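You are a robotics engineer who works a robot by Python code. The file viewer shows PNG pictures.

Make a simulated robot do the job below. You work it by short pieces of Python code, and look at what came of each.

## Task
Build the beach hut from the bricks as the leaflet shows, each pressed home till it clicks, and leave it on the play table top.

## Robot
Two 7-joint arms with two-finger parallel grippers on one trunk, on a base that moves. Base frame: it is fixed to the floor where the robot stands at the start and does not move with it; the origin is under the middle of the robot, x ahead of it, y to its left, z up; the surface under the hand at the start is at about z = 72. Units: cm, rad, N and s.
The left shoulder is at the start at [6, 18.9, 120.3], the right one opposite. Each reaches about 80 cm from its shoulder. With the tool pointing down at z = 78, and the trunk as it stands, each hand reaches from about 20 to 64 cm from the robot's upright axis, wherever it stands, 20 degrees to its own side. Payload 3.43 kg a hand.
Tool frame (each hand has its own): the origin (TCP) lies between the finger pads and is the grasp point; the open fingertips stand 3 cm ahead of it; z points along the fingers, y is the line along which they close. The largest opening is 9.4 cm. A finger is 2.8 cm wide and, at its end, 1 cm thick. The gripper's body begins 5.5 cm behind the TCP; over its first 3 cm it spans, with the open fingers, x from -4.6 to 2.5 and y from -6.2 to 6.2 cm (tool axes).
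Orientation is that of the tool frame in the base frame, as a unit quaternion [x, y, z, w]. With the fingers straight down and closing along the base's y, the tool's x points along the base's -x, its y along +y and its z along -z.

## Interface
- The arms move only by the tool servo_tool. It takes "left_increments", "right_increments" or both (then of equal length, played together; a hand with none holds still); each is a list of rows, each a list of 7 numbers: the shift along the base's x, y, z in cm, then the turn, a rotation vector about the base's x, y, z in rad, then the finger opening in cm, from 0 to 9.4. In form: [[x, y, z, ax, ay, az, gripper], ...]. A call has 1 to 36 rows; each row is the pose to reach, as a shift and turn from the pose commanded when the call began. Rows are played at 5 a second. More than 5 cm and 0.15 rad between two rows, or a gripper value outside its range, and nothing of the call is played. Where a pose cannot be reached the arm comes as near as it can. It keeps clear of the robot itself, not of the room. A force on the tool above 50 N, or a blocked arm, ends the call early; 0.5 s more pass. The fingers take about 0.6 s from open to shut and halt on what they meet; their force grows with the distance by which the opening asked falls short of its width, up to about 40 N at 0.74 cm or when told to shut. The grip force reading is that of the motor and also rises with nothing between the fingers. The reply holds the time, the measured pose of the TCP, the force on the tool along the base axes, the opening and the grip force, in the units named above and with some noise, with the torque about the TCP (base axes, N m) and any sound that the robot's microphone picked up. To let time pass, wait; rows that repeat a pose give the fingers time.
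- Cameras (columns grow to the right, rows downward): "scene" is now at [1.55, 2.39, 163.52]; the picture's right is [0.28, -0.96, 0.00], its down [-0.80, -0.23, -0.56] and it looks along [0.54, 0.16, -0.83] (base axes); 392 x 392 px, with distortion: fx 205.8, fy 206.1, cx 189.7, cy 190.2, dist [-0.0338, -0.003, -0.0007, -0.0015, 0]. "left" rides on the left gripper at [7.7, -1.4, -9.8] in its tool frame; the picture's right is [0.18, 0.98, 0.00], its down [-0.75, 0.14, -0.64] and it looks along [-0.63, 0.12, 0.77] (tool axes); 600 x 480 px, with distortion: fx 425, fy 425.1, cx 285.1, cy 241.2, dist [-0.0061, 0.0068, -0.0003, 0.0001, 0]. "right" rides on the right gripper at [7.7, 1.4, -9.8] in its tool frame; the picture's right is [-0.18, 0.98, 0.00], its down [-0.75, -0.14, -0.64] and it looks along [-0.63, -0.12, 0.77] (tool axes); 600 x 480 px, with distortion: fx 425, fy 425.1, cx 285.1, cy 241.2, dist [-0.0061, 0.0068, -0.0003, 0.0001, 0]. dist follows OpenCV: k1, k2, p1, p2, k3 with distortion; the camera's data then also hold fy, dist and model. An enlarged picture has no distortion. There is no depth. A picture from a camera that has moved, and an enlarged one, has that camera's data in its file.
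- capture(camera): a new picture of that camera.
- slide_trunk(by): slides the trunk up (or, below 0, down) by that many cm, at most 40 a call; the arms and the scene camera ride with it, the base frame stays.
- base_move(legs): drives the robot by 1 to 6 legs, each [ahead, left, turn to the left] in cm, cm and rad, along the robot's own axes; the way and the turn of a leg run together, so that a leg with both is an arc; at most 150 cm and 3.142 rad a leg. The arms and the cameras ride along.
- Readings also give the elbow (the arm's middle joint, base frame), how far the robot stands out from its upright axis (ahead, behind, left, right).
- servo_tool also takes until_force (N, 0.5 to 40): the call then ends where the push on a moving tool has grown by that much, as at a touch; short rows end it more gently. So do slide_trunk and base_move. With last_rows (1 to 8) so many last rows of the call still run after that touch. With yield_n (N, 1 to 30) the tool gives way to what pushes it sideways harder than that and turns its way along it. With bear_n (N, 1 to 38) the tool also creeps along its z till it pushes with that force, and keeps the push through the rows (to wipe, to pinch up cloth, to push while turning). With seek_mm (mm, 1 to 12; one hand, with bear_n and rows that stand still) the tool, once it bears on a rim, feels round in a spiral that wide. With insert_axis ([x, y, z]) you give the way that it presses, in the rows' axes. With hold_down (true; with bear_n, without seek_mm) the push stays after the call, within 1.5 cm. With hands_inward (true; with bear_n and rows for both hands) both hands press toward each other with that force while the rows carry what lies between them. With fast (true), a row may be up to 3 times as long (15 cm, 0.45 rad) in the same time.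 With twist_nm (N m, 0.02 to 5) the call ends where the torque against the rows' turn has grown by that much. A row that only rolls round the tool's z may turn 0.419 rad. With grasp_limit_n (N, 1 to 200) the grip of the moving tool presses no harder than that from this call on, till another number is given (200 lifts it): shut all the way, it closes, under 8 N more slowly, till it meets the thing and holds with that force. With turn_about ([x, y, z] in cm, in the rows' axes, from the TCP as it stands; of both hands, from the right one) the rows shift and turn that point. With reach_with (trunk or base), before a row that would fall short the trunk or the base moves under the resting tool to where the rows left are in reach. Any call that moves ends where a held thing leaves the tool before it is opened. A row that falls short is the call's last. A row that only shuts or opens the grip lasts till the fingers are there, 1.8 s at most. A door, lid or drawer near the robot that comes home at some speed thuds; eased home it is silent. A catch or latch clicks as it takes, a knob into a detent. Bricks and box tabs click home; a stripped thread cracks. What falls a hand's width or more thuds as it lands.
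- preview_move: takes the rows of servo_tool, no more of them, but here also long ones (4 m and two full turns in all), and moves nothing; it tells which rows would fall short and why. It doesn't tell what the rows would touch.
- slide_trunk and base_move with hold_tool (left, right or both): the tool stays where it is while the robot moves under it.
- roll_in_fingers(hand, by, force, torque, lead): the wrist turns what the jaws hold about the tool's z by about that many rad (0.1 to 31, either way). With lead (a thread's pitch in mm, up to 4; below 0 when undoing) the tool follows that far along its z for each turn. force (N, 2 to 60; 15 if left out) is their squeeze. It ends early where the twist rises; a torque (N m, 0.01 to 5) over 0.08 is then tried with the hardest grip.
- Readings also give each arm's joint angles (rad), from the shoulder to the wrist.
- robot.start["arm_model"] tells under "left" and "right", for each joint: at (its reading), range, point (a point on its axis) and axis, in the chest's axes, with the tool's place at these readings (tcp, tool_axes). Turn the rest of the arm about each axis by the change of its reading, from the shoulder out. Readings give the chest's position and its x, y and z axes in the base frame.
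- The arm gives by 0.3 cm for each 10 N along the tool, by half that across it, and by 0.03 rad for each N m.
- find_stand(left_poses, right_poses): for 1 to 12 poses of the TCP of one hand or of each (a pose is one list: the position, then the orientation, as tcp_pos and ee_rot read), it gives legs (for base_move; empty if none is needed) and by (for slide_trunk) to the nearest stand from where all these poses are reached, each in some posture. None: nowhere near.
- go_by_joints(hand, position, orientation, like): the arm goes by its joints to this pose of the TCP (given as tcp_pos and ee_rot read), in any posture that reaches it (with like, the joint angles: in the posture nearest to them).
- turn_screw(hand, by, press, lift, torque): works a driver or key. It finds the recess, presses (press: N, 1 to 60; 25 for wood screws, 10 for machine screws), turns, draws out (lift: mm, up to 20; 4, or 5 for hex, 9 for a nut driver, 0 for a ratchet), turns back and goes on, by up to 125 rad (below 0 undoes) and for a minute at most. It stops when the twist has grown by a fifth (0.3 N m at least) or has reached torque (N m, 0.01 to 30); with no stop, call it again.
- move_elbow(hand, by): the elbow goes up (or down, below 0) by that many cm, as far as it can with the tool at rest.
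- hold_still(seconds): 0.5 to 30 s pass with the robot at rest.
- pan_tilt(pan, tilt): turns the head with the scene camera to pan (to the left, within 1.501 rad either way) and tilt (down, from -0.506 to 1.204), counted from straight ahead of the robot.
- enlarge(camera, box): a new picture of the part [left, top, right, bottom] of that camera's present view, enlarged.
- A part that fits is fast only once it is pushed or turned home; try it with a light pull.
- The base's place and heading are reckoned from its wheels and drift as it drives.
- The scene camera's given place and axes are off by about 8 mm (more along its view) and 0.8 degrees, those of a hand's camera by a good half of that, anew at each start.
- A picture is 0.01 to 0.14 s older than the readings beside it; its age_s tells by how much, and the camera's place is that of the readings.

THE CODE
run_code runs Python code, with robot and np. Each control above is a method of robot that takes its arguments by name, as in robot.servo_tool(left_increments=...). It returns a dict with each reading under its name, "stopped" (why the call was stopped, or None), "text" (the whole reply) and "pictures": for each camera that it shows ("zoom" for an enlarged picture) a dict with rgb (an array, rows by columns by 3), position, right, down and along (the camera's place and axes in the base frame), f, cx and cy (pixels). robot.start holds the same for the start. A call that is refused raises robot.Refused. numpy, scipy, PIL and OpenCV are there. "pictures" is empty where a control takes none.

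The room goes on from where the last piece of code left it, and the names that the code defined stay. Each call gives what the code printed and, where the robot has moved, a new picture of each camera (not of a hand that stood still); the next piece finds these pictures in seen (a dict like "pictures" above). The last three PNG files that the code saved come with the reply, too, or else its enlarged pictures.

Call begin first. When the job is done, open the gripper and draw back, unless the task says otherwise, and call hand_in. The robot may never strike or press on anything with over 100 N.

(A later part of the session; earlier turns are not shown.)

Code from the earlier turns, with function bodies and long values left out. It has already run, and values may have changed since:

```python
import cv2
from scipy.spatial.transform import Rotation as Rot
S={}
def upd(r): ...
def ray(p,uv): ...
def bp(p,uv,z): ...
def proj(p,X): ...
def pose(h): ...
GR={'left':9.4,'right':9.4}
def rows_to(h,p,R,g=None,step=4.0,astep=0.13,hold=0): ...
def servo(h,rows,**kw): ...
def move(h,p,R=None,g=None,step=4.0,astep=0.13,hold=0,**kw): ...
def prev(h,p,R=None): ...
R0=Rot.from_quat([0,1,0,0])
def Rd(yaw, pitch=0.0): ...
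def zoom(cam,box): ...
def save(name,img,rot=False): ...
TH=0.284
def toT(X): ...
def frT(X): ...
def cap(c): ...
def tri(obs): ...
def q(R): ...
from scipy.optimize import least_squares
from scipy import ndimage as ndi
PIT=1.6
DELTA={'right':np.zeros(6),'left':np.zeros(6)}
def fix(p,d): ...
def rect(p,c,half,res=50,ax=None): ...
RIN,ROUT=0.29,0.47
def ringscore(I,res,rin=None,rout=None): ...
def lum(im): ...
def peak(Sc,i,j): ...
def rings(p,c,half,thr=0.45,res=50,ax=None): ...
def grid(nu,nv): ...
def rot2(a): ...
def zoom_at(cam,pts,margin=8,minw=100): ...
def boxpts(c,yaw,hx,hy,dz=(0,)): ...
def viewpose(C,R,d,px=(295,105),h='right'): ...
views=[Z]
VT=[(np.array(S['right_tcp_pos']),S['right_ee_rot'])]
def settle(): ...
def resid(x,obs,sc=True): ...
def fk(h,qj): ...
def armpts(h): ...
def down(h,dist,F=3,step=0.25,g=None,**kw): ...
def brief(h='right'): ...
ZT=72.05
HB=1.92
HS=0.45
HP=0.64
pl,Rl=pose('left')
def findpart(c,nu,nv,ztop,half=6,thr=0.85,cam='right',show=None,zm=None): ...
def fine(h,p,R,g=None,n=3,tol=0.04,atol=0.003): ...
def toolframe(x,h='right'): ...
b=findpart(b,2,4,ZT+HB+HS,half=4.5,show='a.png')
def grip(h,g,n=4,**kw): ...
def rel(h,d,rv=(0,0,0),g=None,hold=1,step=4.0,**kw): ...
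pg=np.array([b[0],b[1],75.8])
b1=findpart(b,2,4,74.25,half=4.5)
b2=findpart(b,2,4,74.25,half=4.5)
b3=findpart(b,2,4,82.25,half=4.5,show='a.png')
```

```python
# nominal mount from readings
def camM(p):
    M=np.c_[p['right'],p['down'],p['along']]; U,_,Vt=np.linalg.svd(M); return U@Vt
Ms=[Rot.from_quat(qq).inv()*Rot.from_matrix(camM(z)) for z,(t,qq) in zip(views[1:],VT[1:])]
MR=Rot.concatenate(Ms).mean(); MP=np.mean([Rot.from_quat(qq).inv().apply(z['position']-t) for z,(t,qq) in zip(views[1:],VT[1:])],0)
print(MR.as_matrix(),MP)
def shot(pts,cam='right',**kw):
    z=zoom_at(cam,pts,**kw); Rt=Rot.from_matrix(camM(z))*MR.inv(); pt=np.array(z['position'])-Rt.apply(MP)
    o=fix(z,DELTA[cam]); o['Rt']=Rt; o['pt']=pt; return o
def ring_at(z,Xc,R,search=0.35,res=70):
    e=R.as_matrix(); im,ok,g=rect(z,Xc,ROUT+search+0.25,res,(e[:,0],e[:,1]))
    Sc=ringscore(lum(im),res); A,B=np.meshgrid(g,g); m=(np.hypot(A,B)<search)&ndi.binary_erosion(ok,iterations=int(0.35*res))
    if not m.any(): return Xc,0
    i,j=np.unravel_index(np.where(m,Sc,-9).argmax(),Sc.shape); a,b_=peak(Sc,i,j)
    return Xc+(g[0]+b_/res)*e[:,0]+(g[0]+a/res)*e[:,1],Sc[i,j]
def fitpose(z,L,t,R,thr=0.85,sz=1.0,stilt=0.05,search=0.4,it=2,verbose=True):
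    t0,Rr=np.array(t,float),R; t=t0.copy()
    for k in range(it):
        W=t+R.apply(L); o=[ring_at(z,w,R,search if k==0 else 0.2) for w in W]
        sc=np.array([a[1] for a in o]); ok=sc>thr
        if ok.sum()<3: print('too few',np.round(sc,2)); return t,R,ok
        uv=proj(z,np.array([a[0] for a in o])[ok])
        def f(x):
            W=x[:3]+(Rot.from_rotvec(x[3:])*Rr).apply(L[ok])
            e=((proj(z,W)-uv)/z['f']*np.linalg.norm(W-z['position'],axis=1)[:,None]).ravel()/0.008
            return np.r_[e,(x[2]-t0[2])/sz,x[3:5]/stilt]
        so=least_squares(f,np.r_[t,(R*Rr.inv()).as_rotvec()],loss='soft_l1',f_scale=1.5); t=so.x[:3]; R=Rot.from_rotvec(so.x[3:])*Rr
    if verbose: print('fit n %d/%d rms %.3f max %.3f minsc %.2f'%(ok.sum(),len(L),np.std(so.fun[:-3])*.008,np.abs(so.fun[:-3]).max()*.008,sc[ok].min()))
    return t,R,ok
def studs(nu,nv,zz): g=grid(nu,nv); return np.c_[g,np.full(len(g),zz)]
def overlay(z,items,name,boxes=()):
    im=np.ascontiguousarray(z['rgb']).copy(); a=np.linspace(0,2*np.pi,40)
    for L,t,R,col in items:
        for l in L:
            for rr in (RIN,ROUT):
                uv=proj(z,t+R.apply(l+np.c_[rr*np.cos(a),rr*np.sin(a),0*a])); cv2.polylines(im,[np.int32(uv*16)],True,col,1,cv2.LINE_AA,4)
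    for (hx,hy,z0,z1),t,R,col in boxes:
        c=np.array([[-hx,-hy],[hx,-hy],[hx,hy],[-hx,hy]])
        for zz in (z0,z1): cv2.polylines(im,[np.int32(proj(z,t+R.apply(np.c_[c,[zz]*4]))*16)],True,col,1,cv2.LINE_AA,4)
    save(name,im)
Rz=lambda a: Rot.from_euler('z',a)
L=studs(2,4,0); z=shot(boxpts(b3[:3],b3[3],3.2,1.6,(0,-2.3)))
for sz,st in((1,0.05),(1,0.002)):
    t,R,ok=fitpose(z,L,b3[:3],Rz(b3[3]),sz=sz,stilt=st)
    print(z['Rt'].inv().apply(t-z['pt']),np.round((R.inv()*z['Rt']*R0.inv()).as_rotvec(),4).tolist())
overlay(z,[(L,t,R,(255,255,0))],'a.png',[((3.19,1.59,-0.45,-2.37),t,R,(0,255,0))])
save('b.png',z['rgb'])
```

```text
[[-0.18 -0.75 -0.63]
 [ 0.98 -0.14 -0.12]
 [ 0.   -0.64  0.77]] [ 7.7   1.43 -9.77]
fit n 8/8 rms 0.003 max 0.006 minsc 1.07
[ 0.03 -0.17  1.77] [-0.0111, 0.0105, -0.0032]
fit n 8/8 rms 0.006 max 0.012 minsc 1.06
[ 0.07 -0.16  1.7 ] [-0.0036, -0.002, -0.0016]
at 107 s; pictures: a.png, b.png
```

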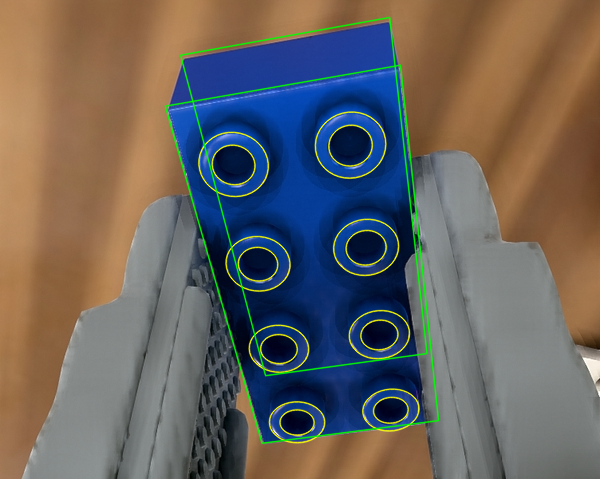

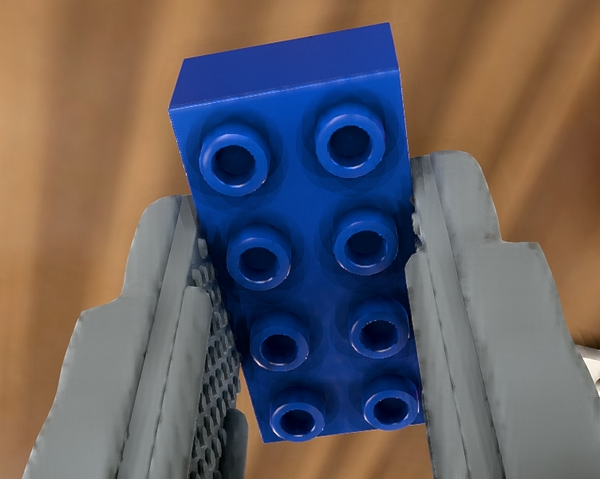

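```python
INH=(z['Rt'].inv().apply(t-z['pt']), z['Rt'].inv()*R)
TOP=np.zeros((6,8))  # stud-top height of each cell [v,u]; nan = no stud
def hutstuds():
    return np.array([[(v-2.5)*PIT,(u-3.5)*PIT,TOP[v,u]] for v in range(6) for u in range(8) if np.isfinite(TOP[v,u])])
HUT=[np.array([33.03,47.67,73.0]),Rz(0.28)]
def hutbox(): return HUT[0]+HUT[1].apply([[sx*4.9,sy*6.5,zz] for sx in(-1,1) for sy in(-1,1) for zz in (-1,np.nanmax(TOP))])
def findhut(z,rng=2.0,name=None):
    L=hutstuds(); t,R=HUT; det={}
    for lev in np.unique(L[:,2]): det[lev]=rings(z,t+[0,0,lev],9+rng,thr=0.85,res=40)[0]
    res=[]
    for a in np.arange(-0.06,0.061,0.015):
        W=t+(Rz(a)*R).apply(L); c=[]
        for lev in det:
            if len(det[lev]): c.append((det[lev][:,None,:2]-W[None,L[:,2]==lev,:2]).reshape(-1,2))
        c=np.concatenate(c); c=c[np.linalg.norm(c,axis=1)<rng+0.3]
        d=np.linalg.norm(c[:,None]-c[None],axis=2); s=np.clip(1-(d/0.3)**2,0,1).sum(1)
        for i in range(len(c)): res.append((s[i],a,c[i]))
    res.sort(key=lambda r:-r[0]); s,a,c=res[0]
    alt=[r for r in res if np.linalg.norm(r[2]-c)>0.8]
    print('hut match %.1f of %d, shift'%(s,len(L)),c,'turn %.3f'%a,'next %.1f'%(alt[0][0] if alt else 0))
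    t,R,ok=fitpose(z,L,t+np.r_[c,0],Rz(a)*R,sz=0.5,stilt=0.01)
    HUT[0],HUT[1]=t,R; print('hut T',toT(t),np.round(R.as_euler('ZYX')-[TH,0,0],4).tolist())
    if name: overlay(z,[(L[ok],t,R,(255,0,255)),(L[~ok],t,R,(0,255,255))],name,[((4.79,6.39,-0.45,-0.45-HP),t,R,(0,255,0))])
move('right',frT([60,36,88]),Rd(TH))
upd(robot.base_move(legs=[[-16,0,0]])); print(S['robot x, y, heading'])
move('right',frT([43,37,85]),Rd(TH)); settle(); brief()
z=shot(hutbox(),margin=25); findhut(z,name='a.png')
```

```text
[-15.04, 45.42, 0.279]
T [43.02 37.1  85.06] eul [-0.001, 0.003, 0.005] F [0.6, -0.4, -0.4] w 3.03 40.0 q [-0.204, 0.803, -0.257, 2.047, 0.012, 0.546, 0.187] chest 104.1
hut match 20.5 of 48, shift [-1.59 -0.41] turn 0.000 next 20.5
fit n 21/48 rms 0.002 max 0.006 minsc 0.86
hut T [43.48 36.54 72.8 ] [-0.0039, -0.006, 0.007]
at 112 s; pictures: scene, right, left, a.png
```

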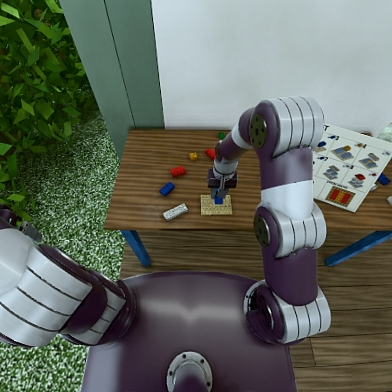

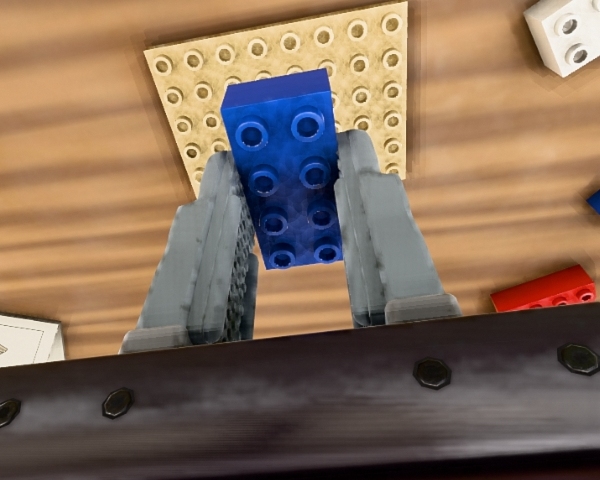

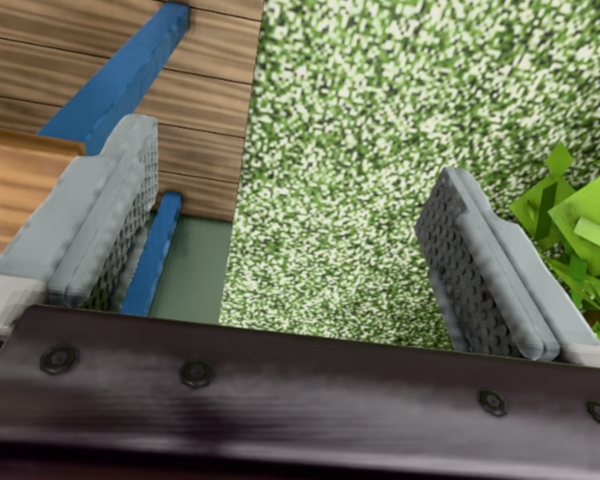

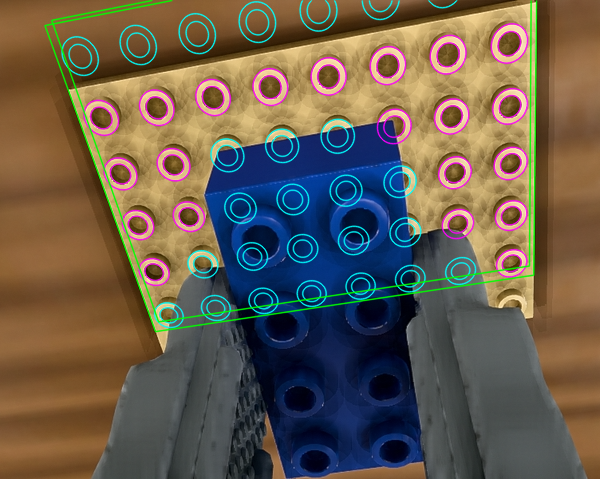

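```python
HUT[0]=HUT[0]+HUT[1].apply([1.6,0,0])
HUT[0],HUT[1],ok=fitpose(z,hutstuds(),HUT[0],HUT[1],sz=0.5,stilt=0.01); print(toT(HUT[0]))
def flat(R): return Rz(R.as_euler('ZYX')[0])
JOB={}
def held_world():
    p,R=pose('right'); return p+R.apply(INH[0]), R*INH[1]
def target(dz=0):
    R=flat(HUT[1]); return HUT[0]+R.apply(JOB['at'])+[0,0,dz], R*Rz(JOB['yaw'])
def tool_for(dz):
    t,R=target(dz); _,Rh=held_world(); _,Rc=pose('right')
    dy=(R*Rh.inv()).as_rotvec()[2]; yaw=(Rc*R0.inv()).as_euler('ZYX')[0]+dy
    Rt=Rd(yaw); return t-Rt.apply(INH[0]),Rt
def measure(name=None,extra=None):
    global INH
    th,Rh=held_world(); L=JOB['L']
    pts=np.r_[th+Rh.apply(L*1.3),HUT[0]+HUT[1].apply(hutstuds())]
    pc=fix(cap('right'),DELTA['right']); uv=proj(pc,pts); vis=(uv[:,1]>5)&(uv[:,1]<300)&(uv[:,0]>5)&(uv[:,0]<595)
    z=shot(pts[vis],margin=18)
    zh=shot(np.concatenate([th+Rh.apply(L+d) for d in ([.8,.8,0],[-.8,-.8,0],[.8,-.8,0],[-.8,.8,0])]),margin=5)
    t1,R1,ok1=fitpose(zh,L,zh['pt']+zh['Rt'].apply(INH[0]),zh['Rt']*INH[1],sz=JOB.get('sz',0.3),stilt=JOB.get('stilt',0.02))
    INH=(zh['Rt'].inv().apply(t1-zh['pt']),zh['Rt'].inv()*R1)
    t1,R1=z['pt']+z['Rt'].apply(INH[0]),z['Rt']*INH[1]
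    LH=hutstuds(); t2,R2,ok2=fitpose(z,LH,HUT[0],flat(HUT[1]),sz=0.3,stilt=0.006,thr=0.95)
    HUT[0],HUT[1]=t2,R2
    # error of the held part's underside against its place, in the hut frame
    hb=JOB['h']+HS
    bot=R2.inv().apply(t1+R1.apply([0,0,-hb])-t2); want=np.array(JOB['at'])-[0,0,hb]
    e=bot-want; er=(R2.inv()*R1*Rz(-JOB['yaw'])).as_rotvec()
    print('err',np.round(e,3).tolist(),'rot',np.round(er,4).tolist(),'inhand',np.round(INH[0],2).tolist(),'hut',np.round(toT(t2),2).tolist(),np.round(R2.as_euler('ZYX')-[TH,0,0],3).tolist())
    if name: overlay(z,[(LH[ok2],t2,R2,(255,0,255)),(L,t1,R1,(255,255,0))],name,[((4.79,6.39,-0.45,-0.45-HP),t2,R2,(0,255,0))])
    return e,er
JOB=dict(at=[0,3.2,HB],yaw=0,L=studs(2,4,0),h=HB)
p,R=tool_for(3.0); move('right',p,R,step=2); p,R=tool_for(1.1); move('right',p,R,step=1,until_force=4); settle(); brief()
e,er=measure('a.png')
```

```text
fit n 21/48 rms 0.002 max 0.006 minsc 0.86
[45.08 36.54 72.81]
T [45.21 39.8  77.43] eul [-0.011, -0.002, 0.002] F [-0.8, -0.3, -0.5] w 3.03 39.7 q [-0.257, 1.016, -0.202, 1.881, 0.005, 0.442, 0.257] chest 104.1
fit n 7/8 rms 0.003 max 0.009 minsc 0.96
fit n 25/48 rms 0.003 max 0.018 minsc 1.07
err [0.069, -0.052, 0.831] rot [0.006, -0.0077, 0.0006] inhand [0.02, -0.17, 1.77] hut [44.94, 36.46, 72.92] [-0.003, -0.006, 0.005]
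at 115 s; pictures: scene, right, a.png
```

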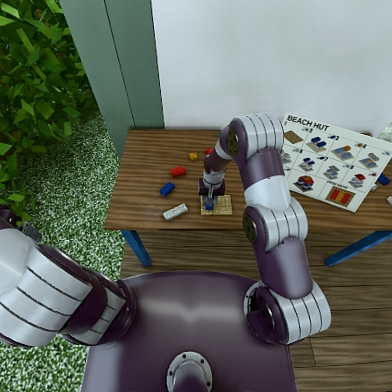

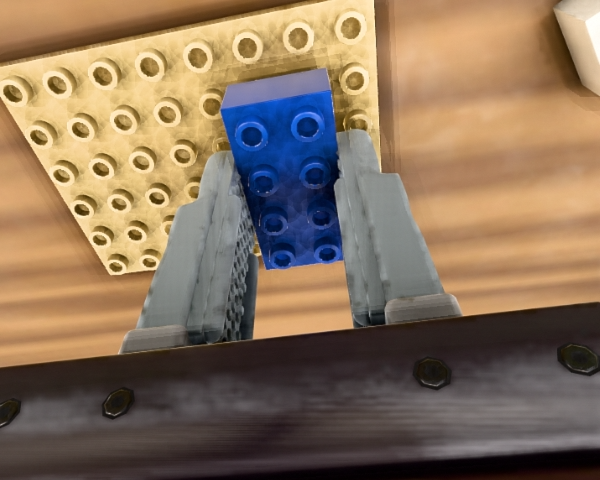

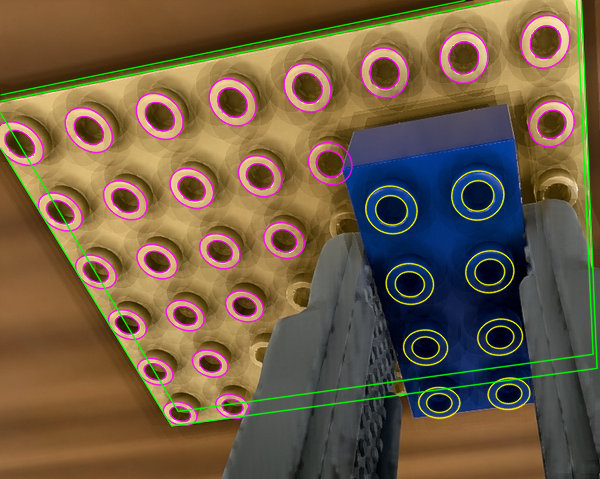

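```python
def trim(e,er,dz=None,tilt=False):
    R=flat(HUT[1]); d=-R.apply([e[0],e[1],0 if dz is None else e[2]-dz])
    rv=np.array([0,0,-er[2]])
    if tilt: rv=rv-R.apply([er[0],er[1],0])
    p,Rc=pose('right'); arm=Rc.apply(INH[0])-[0,0,JOB['h']+HS]
    d=d-np.cross(rv,arm)
    rel('right',d,rv,hold=2); settle()
trim(e,er,0.7); e,er=measure()
if np.hypot(e[0],e[1])>0.035: trim(e,er,0.7); e,er=measure()
def sound(r): 
    return [l for l in r['text'].split('\n') if not any(l.startswith(k) for k in ('left','right_','time','trunk','robot x','stands','chest','head','right joints'))]
r=down('right',1.0,F=5,step=0.08); print(sound(r)); settle(); brief(); e,er=measure('a.png')
```

```text
fit n 8/8 rms 0.003 max 0.007 minsc 0.90
fit n 25/48 rms 0.003 max 0.017 minsc 0.99
err [0.038, -0.077, 0.758] rot [0.0072, -0.0066, 0.0] inhand [0.03, -0.17, 1.76] hut [45.11, 36.44, 72.81] [-0.005, -0.006, 0.006]
fit n 8/8 rms 0.005 max 0.009 minsc 0.87
fit n 25/48 rms 0.003 max 0.013 minsc 1.12
err [0.027, -0.004, 0.661] rot [0.0054, -0.008, 0.0007] inhand [0.02, -0.17, 1.77] hut [45.08, 36.32, 72.82] [-0.005, -0.006, 0.008]
STOPPED: stopped in row 8 (right hand): the force on the tool changed by as much as was asked; the commanded pose now lies on the row's line, as far along as the tool got
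["stopped in row 8 (right hand): the force on the tool changed by as much as was asked; the commanded pose now lies on the row's line, as far along as the tool got"]
T [45.15 39.91 76.97] eul [-0.011, -0.004, -0.001] F [0.3, 0.1, 0.4] w 3.03 39.8 q [-0.262, 1.021, -0.195, 1.881, -0.003, 0.429, 0.271] chest 104.1
fit n 8/8 rms 0.004 max 0.010 minsc 0.86
fit n 24/48 rms 0.003 max 0.012 minsc 1.10
err [0.012, 0.039, 0.421] rot [0.0048, -0.0092, -0.0012] inhand [0.02, -0.17, 1.77] hut [45.15, 36.42, 72.73] [-0.001, -0.006, 0.008]
at 120 s; pictures: scene, right, a.png
```

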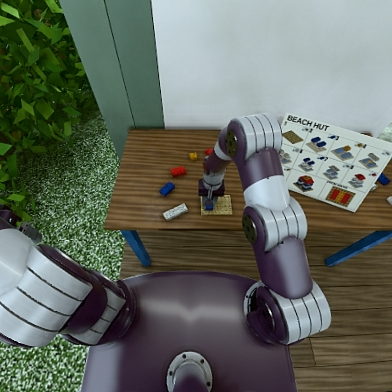

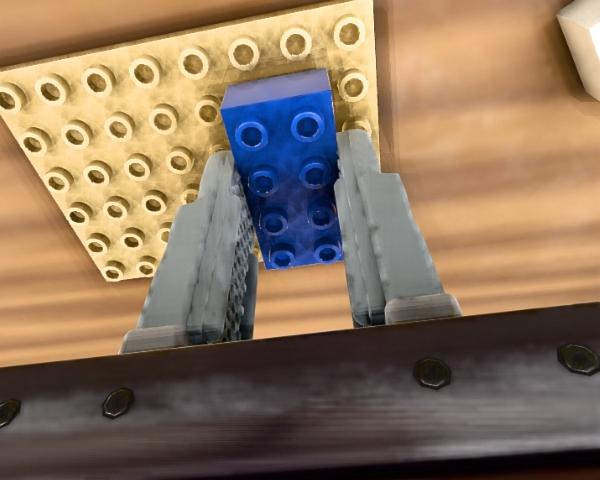

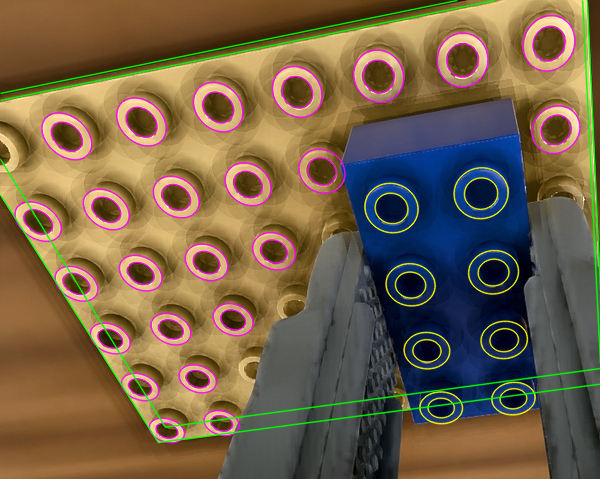

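```python
r=servo('right',[[0,0,0,0,0,0,0]]*10,bear_n=20); print(sound(r)); brief(); print(S['right_torque']); e,er=measure('a.png')
```

```text
[]
T [45.08 39.77 76.85] eul [-0.009, -0.008, -0.001] F [-0.6, -2.4, 22.5] w 3.03 40.0 q [-0.262, 1.03, -0.192, 1.873, -0.007, 0.424, 0.274] chest 104.18
[-0.08, 0.1, -0.03]
fit n 7/8 rms 0.003 max 0.007 minsc 0.97
fit n 24/48 rms 0.003 max 0.009 minsc 1.10
err [0.032, -0.005, 0.255] rot [-0.0002, -0.0116, 0.0001] inhand [0.03, -0.17, 1.76] hut [45.01, 36.48, 72.86] [-0.004, -0.005, 0.006]
at 122 s; pictures: scene, a.png
```

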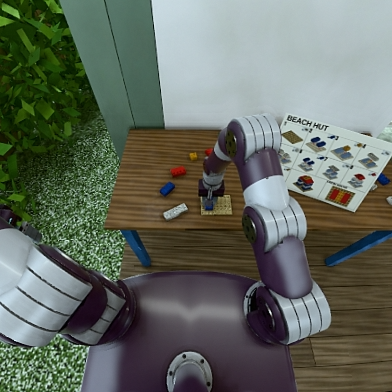

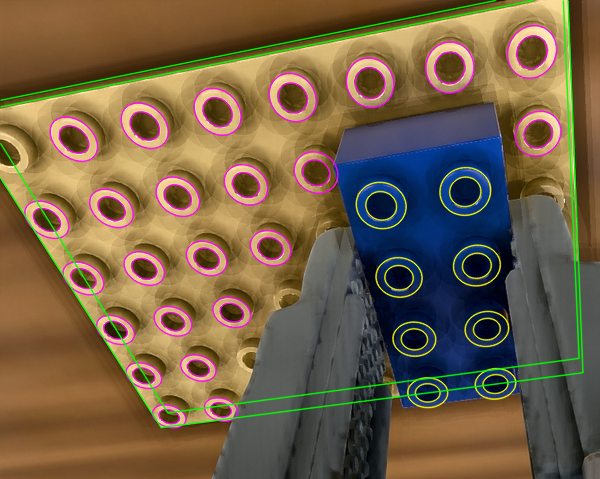

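```python
r=servo('right',[[0,0,0,0,0,0,0]]*10,bear_n=34); print(r['text']); brief(); e,er=measure('a.png')
```

```text
time_s: 124.1
left_tcp_pos: [-5.77, 100.03, 93.0]
left_ee_rot: [-0.139, 0.99, -0.001, 0.0]
left_ft_force: [0.0, -0.2, -0.2]
left_mean force: [0.15, -0.17, 0.09]
left_torque: [0.02, 0.01, -0.02]
left_gripper_width: 9.39
left_grip_force: 0.2
left_joint angles: [1.037, -0.023, 0.798, 1.527, 0.0, 0.84, -1.037]
left_elbow: [-11.58, 78.09, 129.08]
right_tcp_pos: [32.18, 50.9, 76.61]
right_ee_rot: [-0.137, 0.991, 0.0, 0.004]
right_ft_force: [-2.1, -2.8, 33.3]
right_mean force: [-1.67, -3.08, 30.86]
right_torque: [-0.16, 0.18, 0.0]
right_gripper_width: 3.03
right_grip_force: 40.4
right_joint angles: [-0.26, 1.038, -0.188, 1.864, -0.005, 0.422, 0.272]
right_elbow: [19.63, 43.3, 120.06]
right joints allow a turn about the tool's z of: [2.618, -3.142]
trunk travel left (down, up): [-61.4, 37.6]
robot x, y, heading: [-15.03, 45.42, 0.279]
stands out: [51.7, 26.0, 55.9, 26.8]
chest position: [-15.32, 45.68, 104.22]
chest axes: [[0.9612, 0.276, 0.0018], [-0.276, 0.9612, -0.0012], [-0.0021, 0.0007, 1.0]]
head pan, tilt: [0.002, 0.949]
heard: click
T [45.15 39.84 76.61] eul [-0.009, -0.008, -0.001] F [-2.1, -2.8, 33.3] w 3.03 40.4 q [-0.26, 1.038, -0.188, 1.864, -0.005, 0.422, 0.272] chest 104.22
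fit n 7/8 rms 0.003 max 0.008 minsc 0.96
fit n 24/48 rms 0.002 max 0.007 minsc 1.07
err [0.031, 0.003, -0.008] rot [0.0022, -0.0068, 0.0007] inhand [0.03, -0.17, 1.75] hut [45.01, 36.48, 72.78] [-0.005, -0.008, 0.009]
at 124 s; pictures: scene, a.png
```

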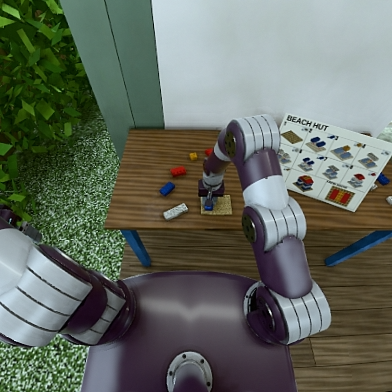

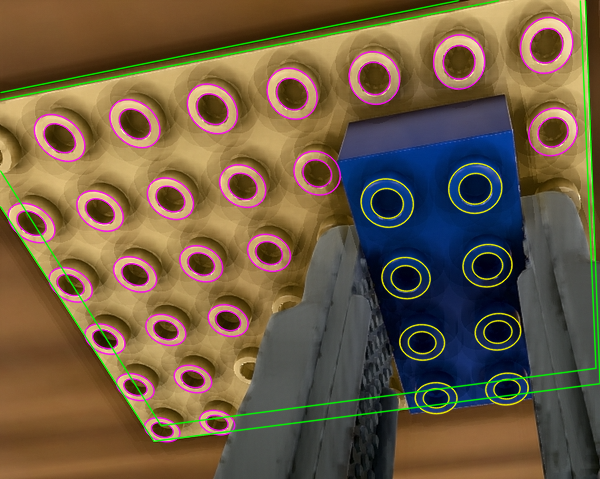

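```python
settle(); brief()
def unload(h='right'):
    for i in range(4):
        F=settle()[h+'_mean force'][2]
        if F<5: break
        rel(h,[0,0,0.024*(F-2)],hold=1)
    print('unloaded',F)
unload(); brief()
grip('right',4.4,4); brief(); rel('right',[0,0,8],step=1.5); settle()
TOP[1:5,5:7]=HB
z=shot(hutbox(),margin=15); findhut(z,rng=0.7,name='a.png')
```

```text
T [45.15 39.84 76.61] eul [-0.009, -0.008, -0.001] F [-2.3, -3.1, 33.3] w 3.03 40.0 q [-0.26, 1.038, -0.188, 1.864, -0.005, 0.422, 0.272] chest 104.23
unloaded 3.07
T [45.12 39.84 76.62] eul [-0.009, -0.008, -0.001] F [1.4, 0.6, 2.0] w 3.03 39.9 q [-0.262, 1.026, -0.183, 1.876, -0.007, 0.414, 0.274] chest 104.06
T [45.09 39.89 76.33] eul [-0.007, 0.002, -0.002] F [0.1, 0.1, -1.0] w 4.45 0.1 q [-0.262, 1.033, -0.183, 1.868, -0.003, 0.426, 0.269] chest 104.06
hut match 39.5 of 48, shift [0.15 0.1 ] turn 0.000 next 1.0
fit n 41/48 rms 0.004 max 0.013 minsc 1.05
hut T [45.13 36.57 72.92] [-0.003, -0.0043, 0.0088]
at 131 s; pictures: scene, right, a.png
```

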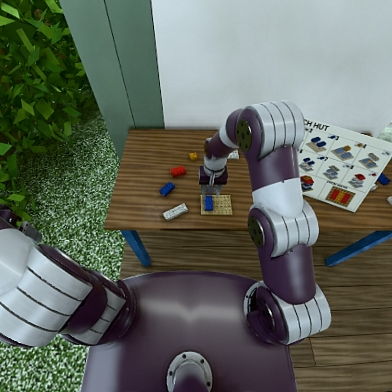

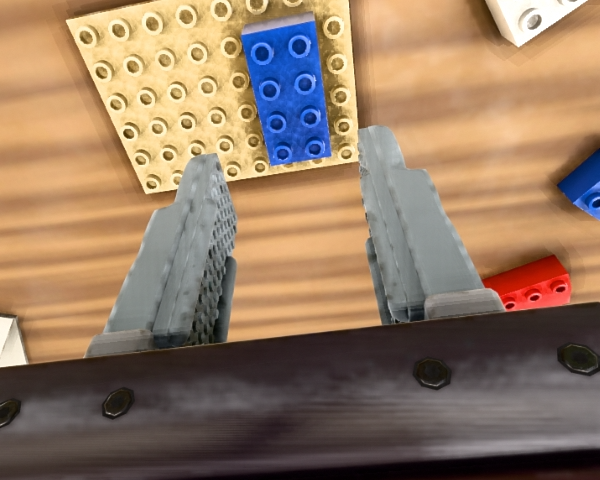

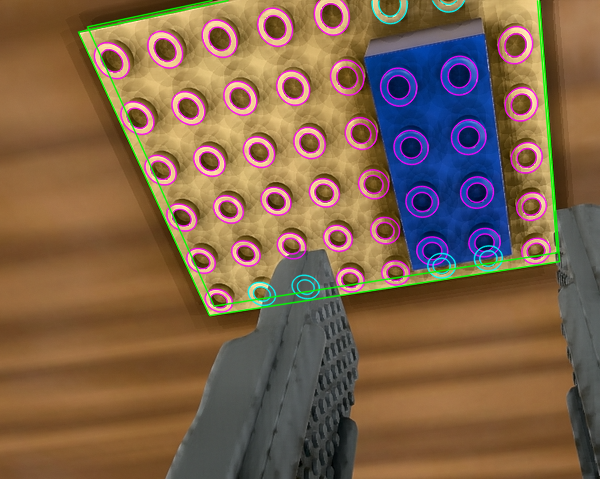

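```python
def drive(X=None,Y=None):
    x,y,hd=S['robot x, y, heading']; cur=toT([x,y,0]); tgt=np.array([cur[0] if X is None else X,cur[1] if Y is None else Y,0])
    d=Rz(hd).inv().apply(frT(tgt-cur)); r=upd(robot.base_move(legs=[[float(d[0]),float(d[1]),0]]))
    if r['stopped']: print('STOPPED',r['stopped'])
    x,y,hd=S['robot x, y, heading']; print('robot T',toT([x,y,0])[:2],'hd',hd,sound(r))
def wrapto(a,ref,per=np.pi): return a-per*np.round((a-ref)/per)
def look(XY,nu,nv,ztop,yaw=0,zc=86,g=5.2,half=6,**kw):
    R=Rd(TH+yaw); p=frT([XY[0],XY[1],zc])+R.apply([2,0,0]); move('right',p,R,g=g); settle(); brief()
    return findpart(frT([XY[0],XY[1],0]),nu,nv,ztop,half=half,show='a.png',**kw)
rel('right',[0,0,3]); drive(X=14)
b=look([53.3,58.5],2,4,74.3,yaw=-0.5)
```

```text
robot T [14.01 48.47] hd 0.28 []
T [51.69 59.44 85.8 ] eul [-0.5, -0.002, -0.002] F [-0.9, -0.4, -0.4] w 5.24 0.1 q [-0.764, 0.845, -0.199, 1.819, -0.003, 0.677, 1.264] chest 104.05
part: n 8 / 8 rings 8 T [52.6 57.5 74.2] yaw-TH -0.709 rms 0.003 sc 1.44
at 137 s; pictures: scene, right, left, a.png
```

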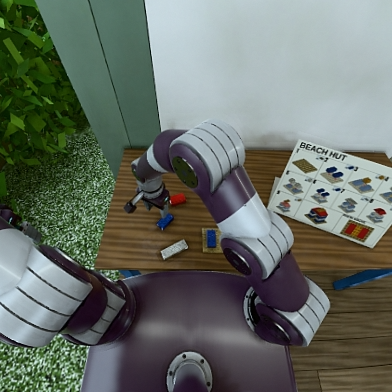

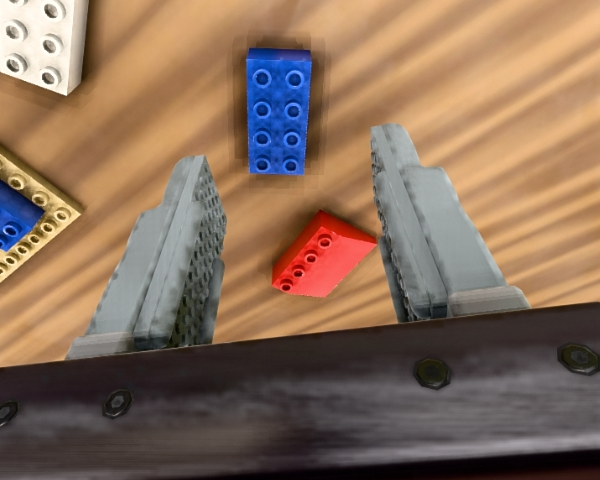

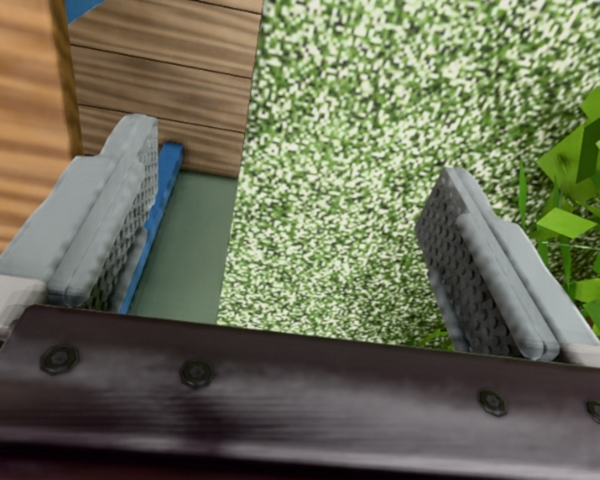

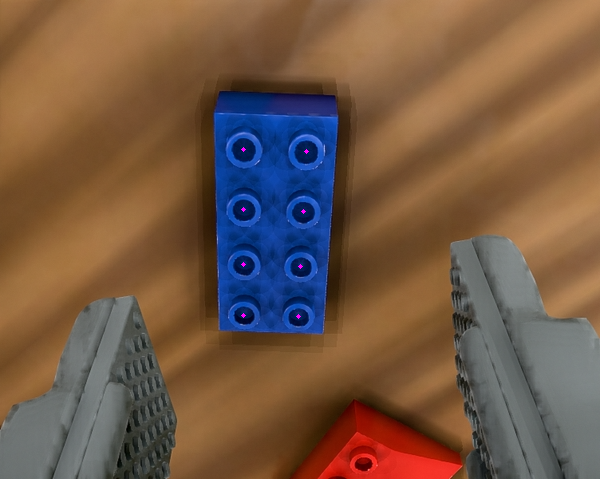

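```python
YOFF=-0.16
def pick(b,L,width,tip=0.75,gyaw=0,off=(0,0),zhover=80,lift=10,clear=2.0,name='a.png',zt=None):
    """b: x,y,ztop,yaw of stud centre; off: grasp point in part frame"""
    global INH
    zt=ZT if zt is None else zt
    t,Rp=np.array(b[:3]),Rz(b[3])
    def aim(zz):
        R=Rd(Rp.as_euler('ZYX')[0]+gyaw); p=t+flat(Rp).apply([off[0],off[1],0])-R.apply([0,YOFF,0]); p[2]=zz; return p,R
    p,R=aim(zhover); move('right',p,R,g=min(9.4,width+clear)); move('right',p,R,hold=2); settle()
    pts=lambda: np.concatenate([t+Rp.apply(L+d) for d in ([.9,.9,0],[-.9,-.9,0],[.9,-.9,0],[-.9,.9,0])])
    z=shot(pts()); t,Rp,ok=fitpose(z,L,t,Rp,sz=0.1,stilt=0.005,search=0.6)
    assert ok.sum()>=3
    p,R=aim(zt+3+tip+0.6); r=move('right',p,R,step=1.0,until_force=4); assert not r['stopped']
    p,R=aim(zt+3+tip); r=move('right',p,R,step=0.3,hold=2,until_force=4); settle(); brief()
    z=shot(pts()); t,Rp,ok=fitpose(z,L,t,Rp,sz=0.1,stilt=0.005); print('before grip',z['Rt'].inv().apply(t-z['pt']))
    grip('right',width+0.2,3); grip('right',0,4); brief()
    p0,R0_=pose('right'); INH=(R0_.inv().apply(t-p0),R0_.inv()*Rp)
    rel('right',[0,0,2],step=0.7,hold=0); rel('right',[0,0,lift-2],step=2.5); settle()
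    t,Rp=held_world(); z=shot(pts(),margin=25); t,Rp,ok=fitpose(z,L,t,Rp,sz=0.3,stilt=0.03,search=0.5)
    INH=(z['Rt'].inv().apply(t-z['pt']),z['Rt'].inv()*Rp); print('inhand',INH[0],np.round((Rp.inv()*z['Rt']*R0.inv()).as_rotvec(),3).tolist(),S['right_gripper_width'])
    overlay(z,[(L,t,Rp,(255,255,0))],name)
pick(b,studs(2,4,0),3.18)
```

```text
fit n 8/8 rms 0.002 max 0.005 minsc 1.22
T [52.7  57.68 75.98] eul [-0.711, 0.002, 0.002] F [-0.5, 0.1, 0.0] w 5.24 0.1 q [-0.719, 1.026, -0.101, 1.758, 0.009, 0.457, 1.419] chest 104.05
fit n 8/8 rms 0.003 max 0.005 minsc 1.13
before grip [-0.02 -0.29  1.72]
T [52.69 57.68 76.  ] eul [-0.713, 0.004, -0.001] F [-0.6, 0.7, 0.4] w 3.03 39.8 q [-0.719, 1.026, -0.101, 1.756, 0.009, 0.461, 1.419] chest 104.05
fit n 8/8 rms 0.002 max 0.003 minsc 1.00
inhand [-0.04 -0.17  1.77] [-0.009, 0.017, -0.009] 3.03
at 147 s; pictures: scene, right, a.png
```

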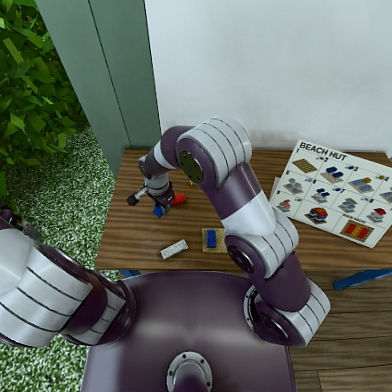

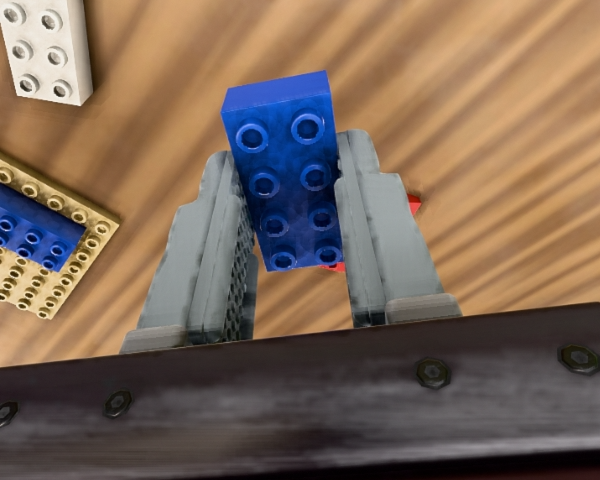

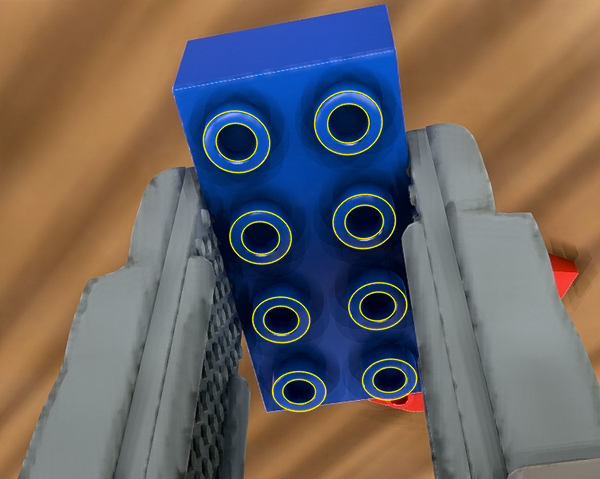

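```python
def approach(zview=6.0,rng=1.2,name='a.png',back=2.0):
    p,R=tool_for(zview); move('right',p+R.apply([back,0,0]),R); settle(); brief()
    z=shot(hutbox(),margin=25); findhut(z,rng=rng,name=name)
def align(dz=0.7,name='b.png',tol=0.035):
    p,R=tool_for(2.5); r=move('right',p,R,step=2); 
    p,R=tool_for(dz+0.5); r=move('right',p,R,step=0.7,until_force=4); assert not r['stopped']; settle()
    e,er=measure(name)
    for i in range(4):
        if np.hypot(e[0],e[1])<tol and abs(er[2])<0.005 and e[2]<dz+0.15: break
        trim(e,er,dz); e,er=measure(name)
    brief(); return e,er
JOB=dict(at=[0,-3.2,HB],yaw=0,L=studs(2,4,0),h=HB)
drive(X=-1.5); approach(); e,er=align()
```

```text
robot T [-1.48 47.9 ] hd 0.276 []
T [43.06 33.17 82.53] eul [-0.015, 0.002, 0.0] F [-0.5, -0.1, -1.3] w 3.03 40.0 q [-0.115, 0.744, -0.033, 1.96, 0.009, 0.473, 0.113] chest 104.1
hut match 25.8 of 48, shift [-0.16 -0.35] turn 0.000 next 16.9
fit n 23/48 rms 0.006 max 0.019 minsc 0.86
hut T [44.91 36.3  72.82] [-0.004, -0.0047, 0.012]
fit n 8/8 rms 0.005 max 0.015 minsc 0.86
fit n 17/48 rms 0.005 max 0.011 minsc 1.01
err [-0.005, 0.025, 1.201] rot [0.0043, -0.0113, 0.0016] inhand [-0.04, -0.16, 1.76] hut [44.87, 36.28, 72.85] [-0.008, -0.006, 0.007]
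fit n 8/8 rms 0.003 max 0.008 minsc 0.90
fit n 18/48 rms 0.004 max 0.012 minsc 1.01
err [-0.049, -0.02, 0.708] rot [0.0017, -0.0108, 0.0014] inhand [-0.03, -0.16, 1.75] hut [44.83, 36.29, 72.79] [-0.008, -0.005, 0.007]
fit n 8/8 rms 0.002 max 0.005 minsc 0.89
fit n 18/48 rms 0.004 max 0.009 minsc 0.96
err [0.006, 0.017, 0.758] rot [0.0013, -0.0122, 0.0013] inhand [-0.03, -0.16, 1.74] hut [44.83, 36.29, 72.79] [-0.008, -0.004, 0.008]
T [44.86 33.19 77.22] eul [-0.015, 0.0, 0.0] F [0.2, -0.9, 0.3] w 3.03 39.7 q [-0.113, 0.892, 0.0, 1.845, 0.0, 0.403, 0.12] chest 104.1
at 156 s; pictures: scene, right, left, a.png, b.png
```

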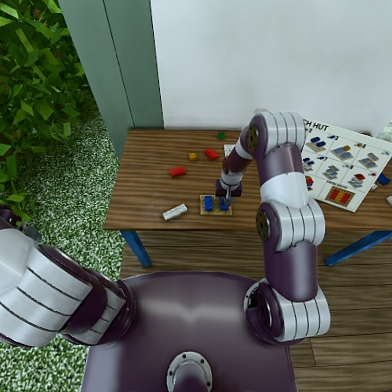

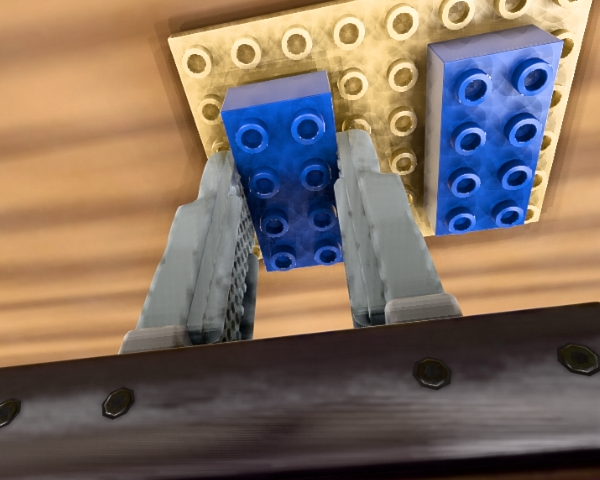

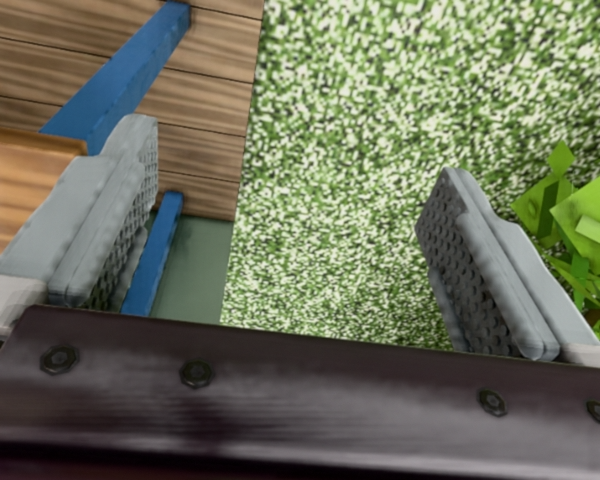

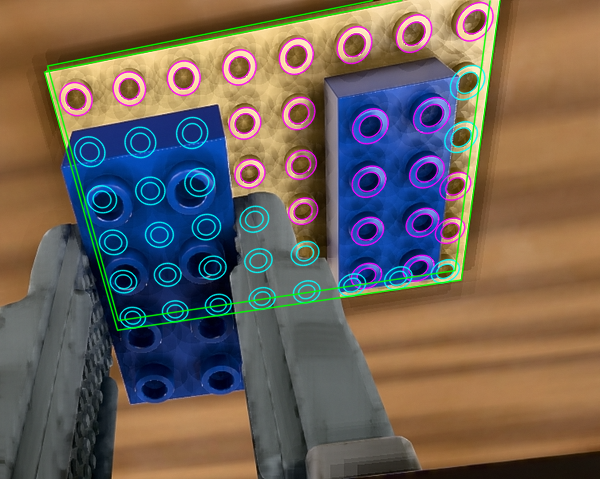

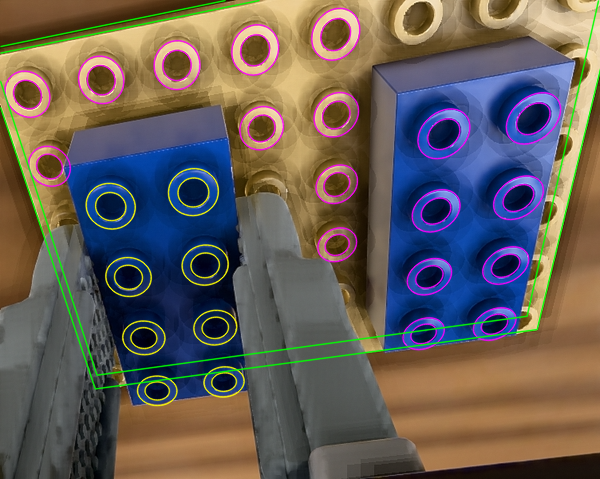

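```python
def touch():
    r=down('right',1.0,F=4,step=0.08); settle(); e,er=measure(); return e,er
def press(F,n=12,name='a.png'):
    r=servo('right',[[0,0,0,0,0,0,GR['right']]]*n,bear_n=F); print('press',F,sound(r)); brief(); e,er=measure(name); return r,e,er
def release(g,up=8):
    unload(); grip('right',g,4); rel('right',[0,0,2.5],step=0.8,hold=0); rel('right',[0,0,up-2.5],step=2); settle()
e,er=touch(); assert np.hypot(e[0],e[1])<0.09
r,e,er=press(15,6)
r,e,er=press(34)
```

```text
STOPPED: stopped in row 9 (right hand): the force on the tool changed by as much as was asked; the commanded pose now lies on the row's line, as far along as the tool got
fit n 8/8 rms 0.003 max 0.006 minsc 0.94
fit n 18/48 rms 0.004 max 0.012 minsc 1.04
err [0.022, 0.006, 0.336] rot [0.0007, -0.0089, 0.0014] inhand [-0.03, -0.16, 1.74] hut [44.86, 36.27, 72.95] [-0.005, -0.007, 0.009]
press 15 []
T [44.79 33.31 76.82] eul [-0.013, -0.006, -0.003] F [-1.0, -1.4, 14.1] w 3.03 40.1 q [-0.113, 0.908, 0.005, 1.833, 0.0, 0.394, 0.119] chest 104.09
fit n 8/8 rms 0.002 max 0.005 minsc 0.90
fit n 18/48 rms 0.004 max 0.010 minsc 1.02
err [0.02, 0.014, 0.278] rot [0.0022, -0.0096, 0.0017] inhand [-0.03, -0.16, 1.73] hut [44.85, 36.3, 72.82] [-0.008, -0.007, 0.007]
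press 34 ['heard: click']
T [44.91 33.44 76.44] eul [-0.011, -0.006, -0.003] F [-2.7, -1.6, 33.3] w 3.03 39.9 q [-0.112, 0.92, 0.009, 1.819, 0.0, 0.393, 0.117] chest 104.14
fit n 8/8 rms 0.003 max 0.007 minsc 0.97
fit n 18/48 rms 0.004 max 0.010 minsc 0.98
err [0.023, 0.013, -0.011] rot [0.0018, -0.0048, 0.0019] inhand [-0.03, -0.16, 1.73] hut [44.83, 36.22, 72.9] [-0.005, -0.008, 0.006]
at 163 s; pictures: scene, right, a.png
```

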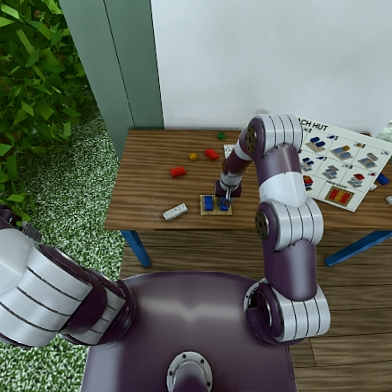

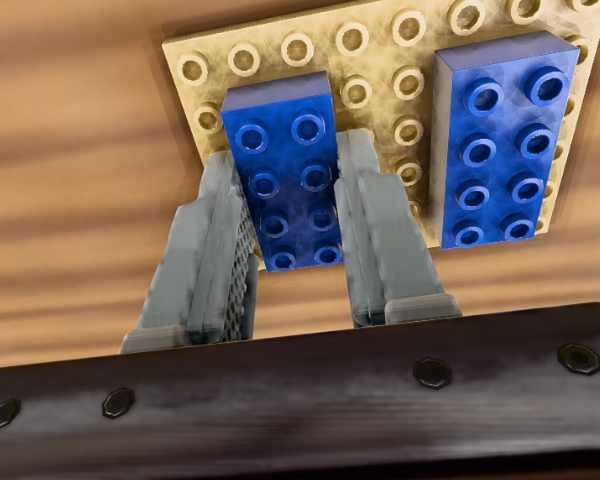

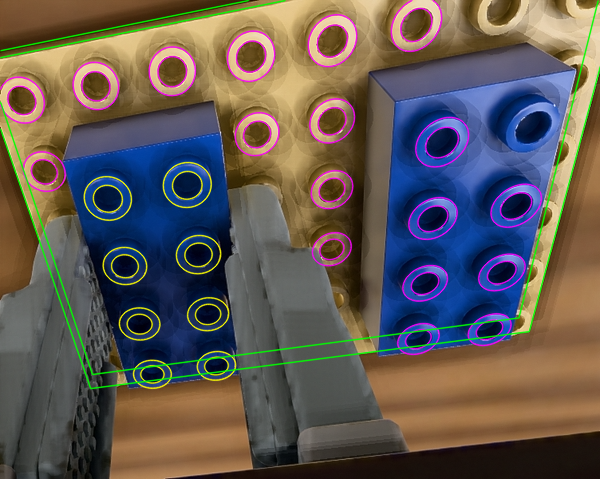

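```python
release(4.4,up=12); TOP[1:5,1:3]=HB
PL0=pose('left'); print(toT(PL0[0]))
tl=frT([14,102,88]); Rl=Rd(TH-1.45,-0.35)
print(prev('left',tl,Rl)); 
move('left',tl,Rl); brief('left')
```

```text
unloaded 3.53
[23.01 97.3  92.88]
left hand would fall short: row 11, 12 (row 11: joint 6 at its end (1 is at the shoulder); short by 0.4 cm and 0.052 rad; the last pose is in reach with the trunk moved by 5.0 cm; with reach_with the robot looks for a place from which the rows are in reach)
T [ 15.15 101.41  88.52] eul [-1.283, -0.316, -0.029] F [-0.5, 0.7, 1.2] w 9.39 0.0 q [1.358, 0.559, 0.246, 1.665, 0.154, 0.969, -2.744] chest 105.21
at 174 s; pictures: scene, right, left
```

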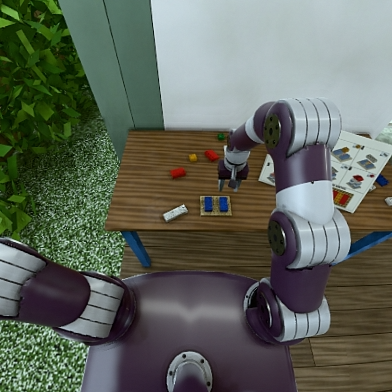

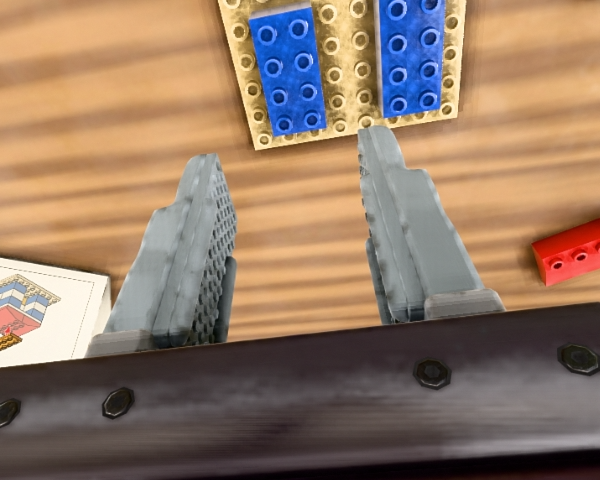

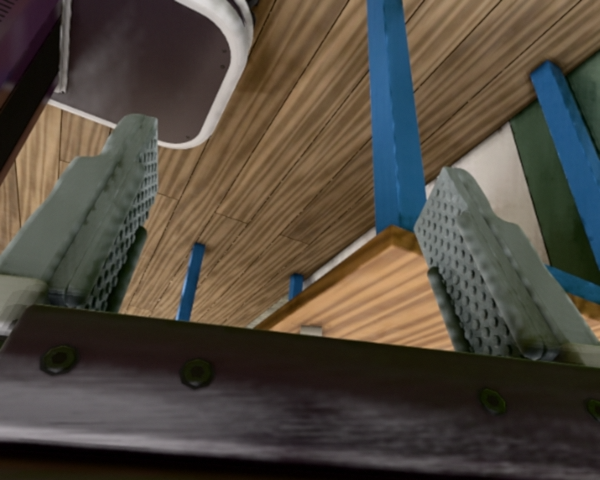

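```python
ps=seen['scene']; pl=seen['left']
print('left leg foot',toT(bp(ps,[[146,266],[327,262]],0)))
print('from left cam',toT(bp(pl,[[199,246],[297,277],[545,66]],0)))
print('near leg',toT(bp(pl,[[368,0],[402,0]],20)),toT(bp(pl,[[397,228]],70)))
print('base',toT(bp(pl,[[205,145],[250,30],[50,103]],28)))
move('left',frT([20,92,96]),Rd(TH)); brief('left'); print(S['stands out'])
```

```text
left leg foot [[ 40.98  78.42   0.  ]
 [ 41.9  -52.09   0.  ]]
from left cam [[ 39.28 -52.83   0.  ]
 [ 88.59 -53.67   0.  ]
 [ 88.23  77.73   0.  ]]
near leg [[35.58 78.97 20.  ]
 [40.66 81.72 20.  ]] [[35.42 82.58 70.  ]]
base [[ 19.82  38.82  28.  ]
 [ 18.63  68.92  28.  ]
 [-12.45  33.63  28.  ]]
T [19.98 91.94 95.81] eul [0.001, 0.008, 0.003] F [-0.2, -0.3, 1.3] w 9.39 0.1 q [1.031, 0.066, 0.269, 2.115, -0.009, 0.689, -1.016] chest 105.24
[51.5, 26.1, 50.5, 26.7]
at 177 s; pictures: scene, left
```

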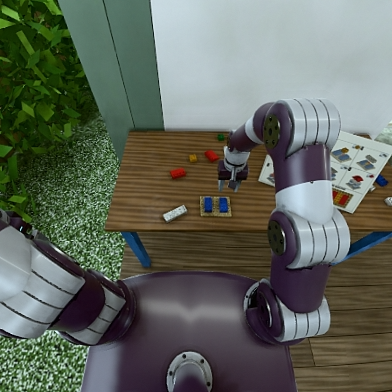

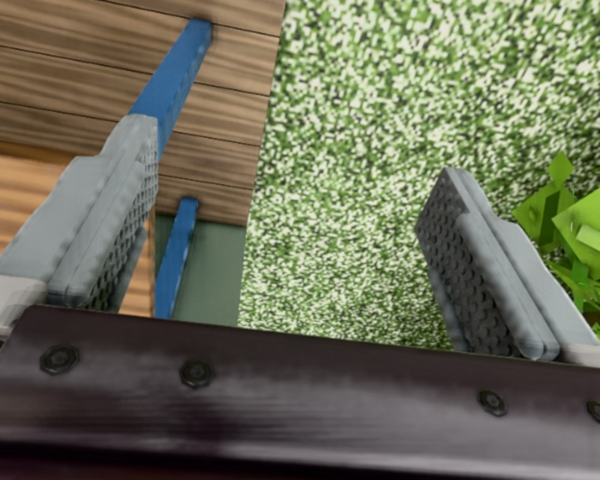

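```python
move('right',frT([44,36,89]),Rd(TH))
drive(Y=43); drive(X=25)
b=look([73,46.5],2,2,74.3,yaw=0)
```

```text
robot T [-1.33 43.06] hd 0.276 []
robot T [24.28 42.53] hd 0.268 []
T [71.22 46.35 85.97] eul [0.001, -0.006, -0.001] F [-0.3, -0.4, 0.1] w 5.23 0.0 q [-0.511, 0.778, 0.105, 1.508, -0.003, 0.744, 0.503] chest 105.25
part: n 4 / 4 rings 4 T [72.19 45.46 74.21] yaw-TH -1.320 rms 0.003 sc 1.43
at 183 s; pictures: scene, right, left, a.png
```

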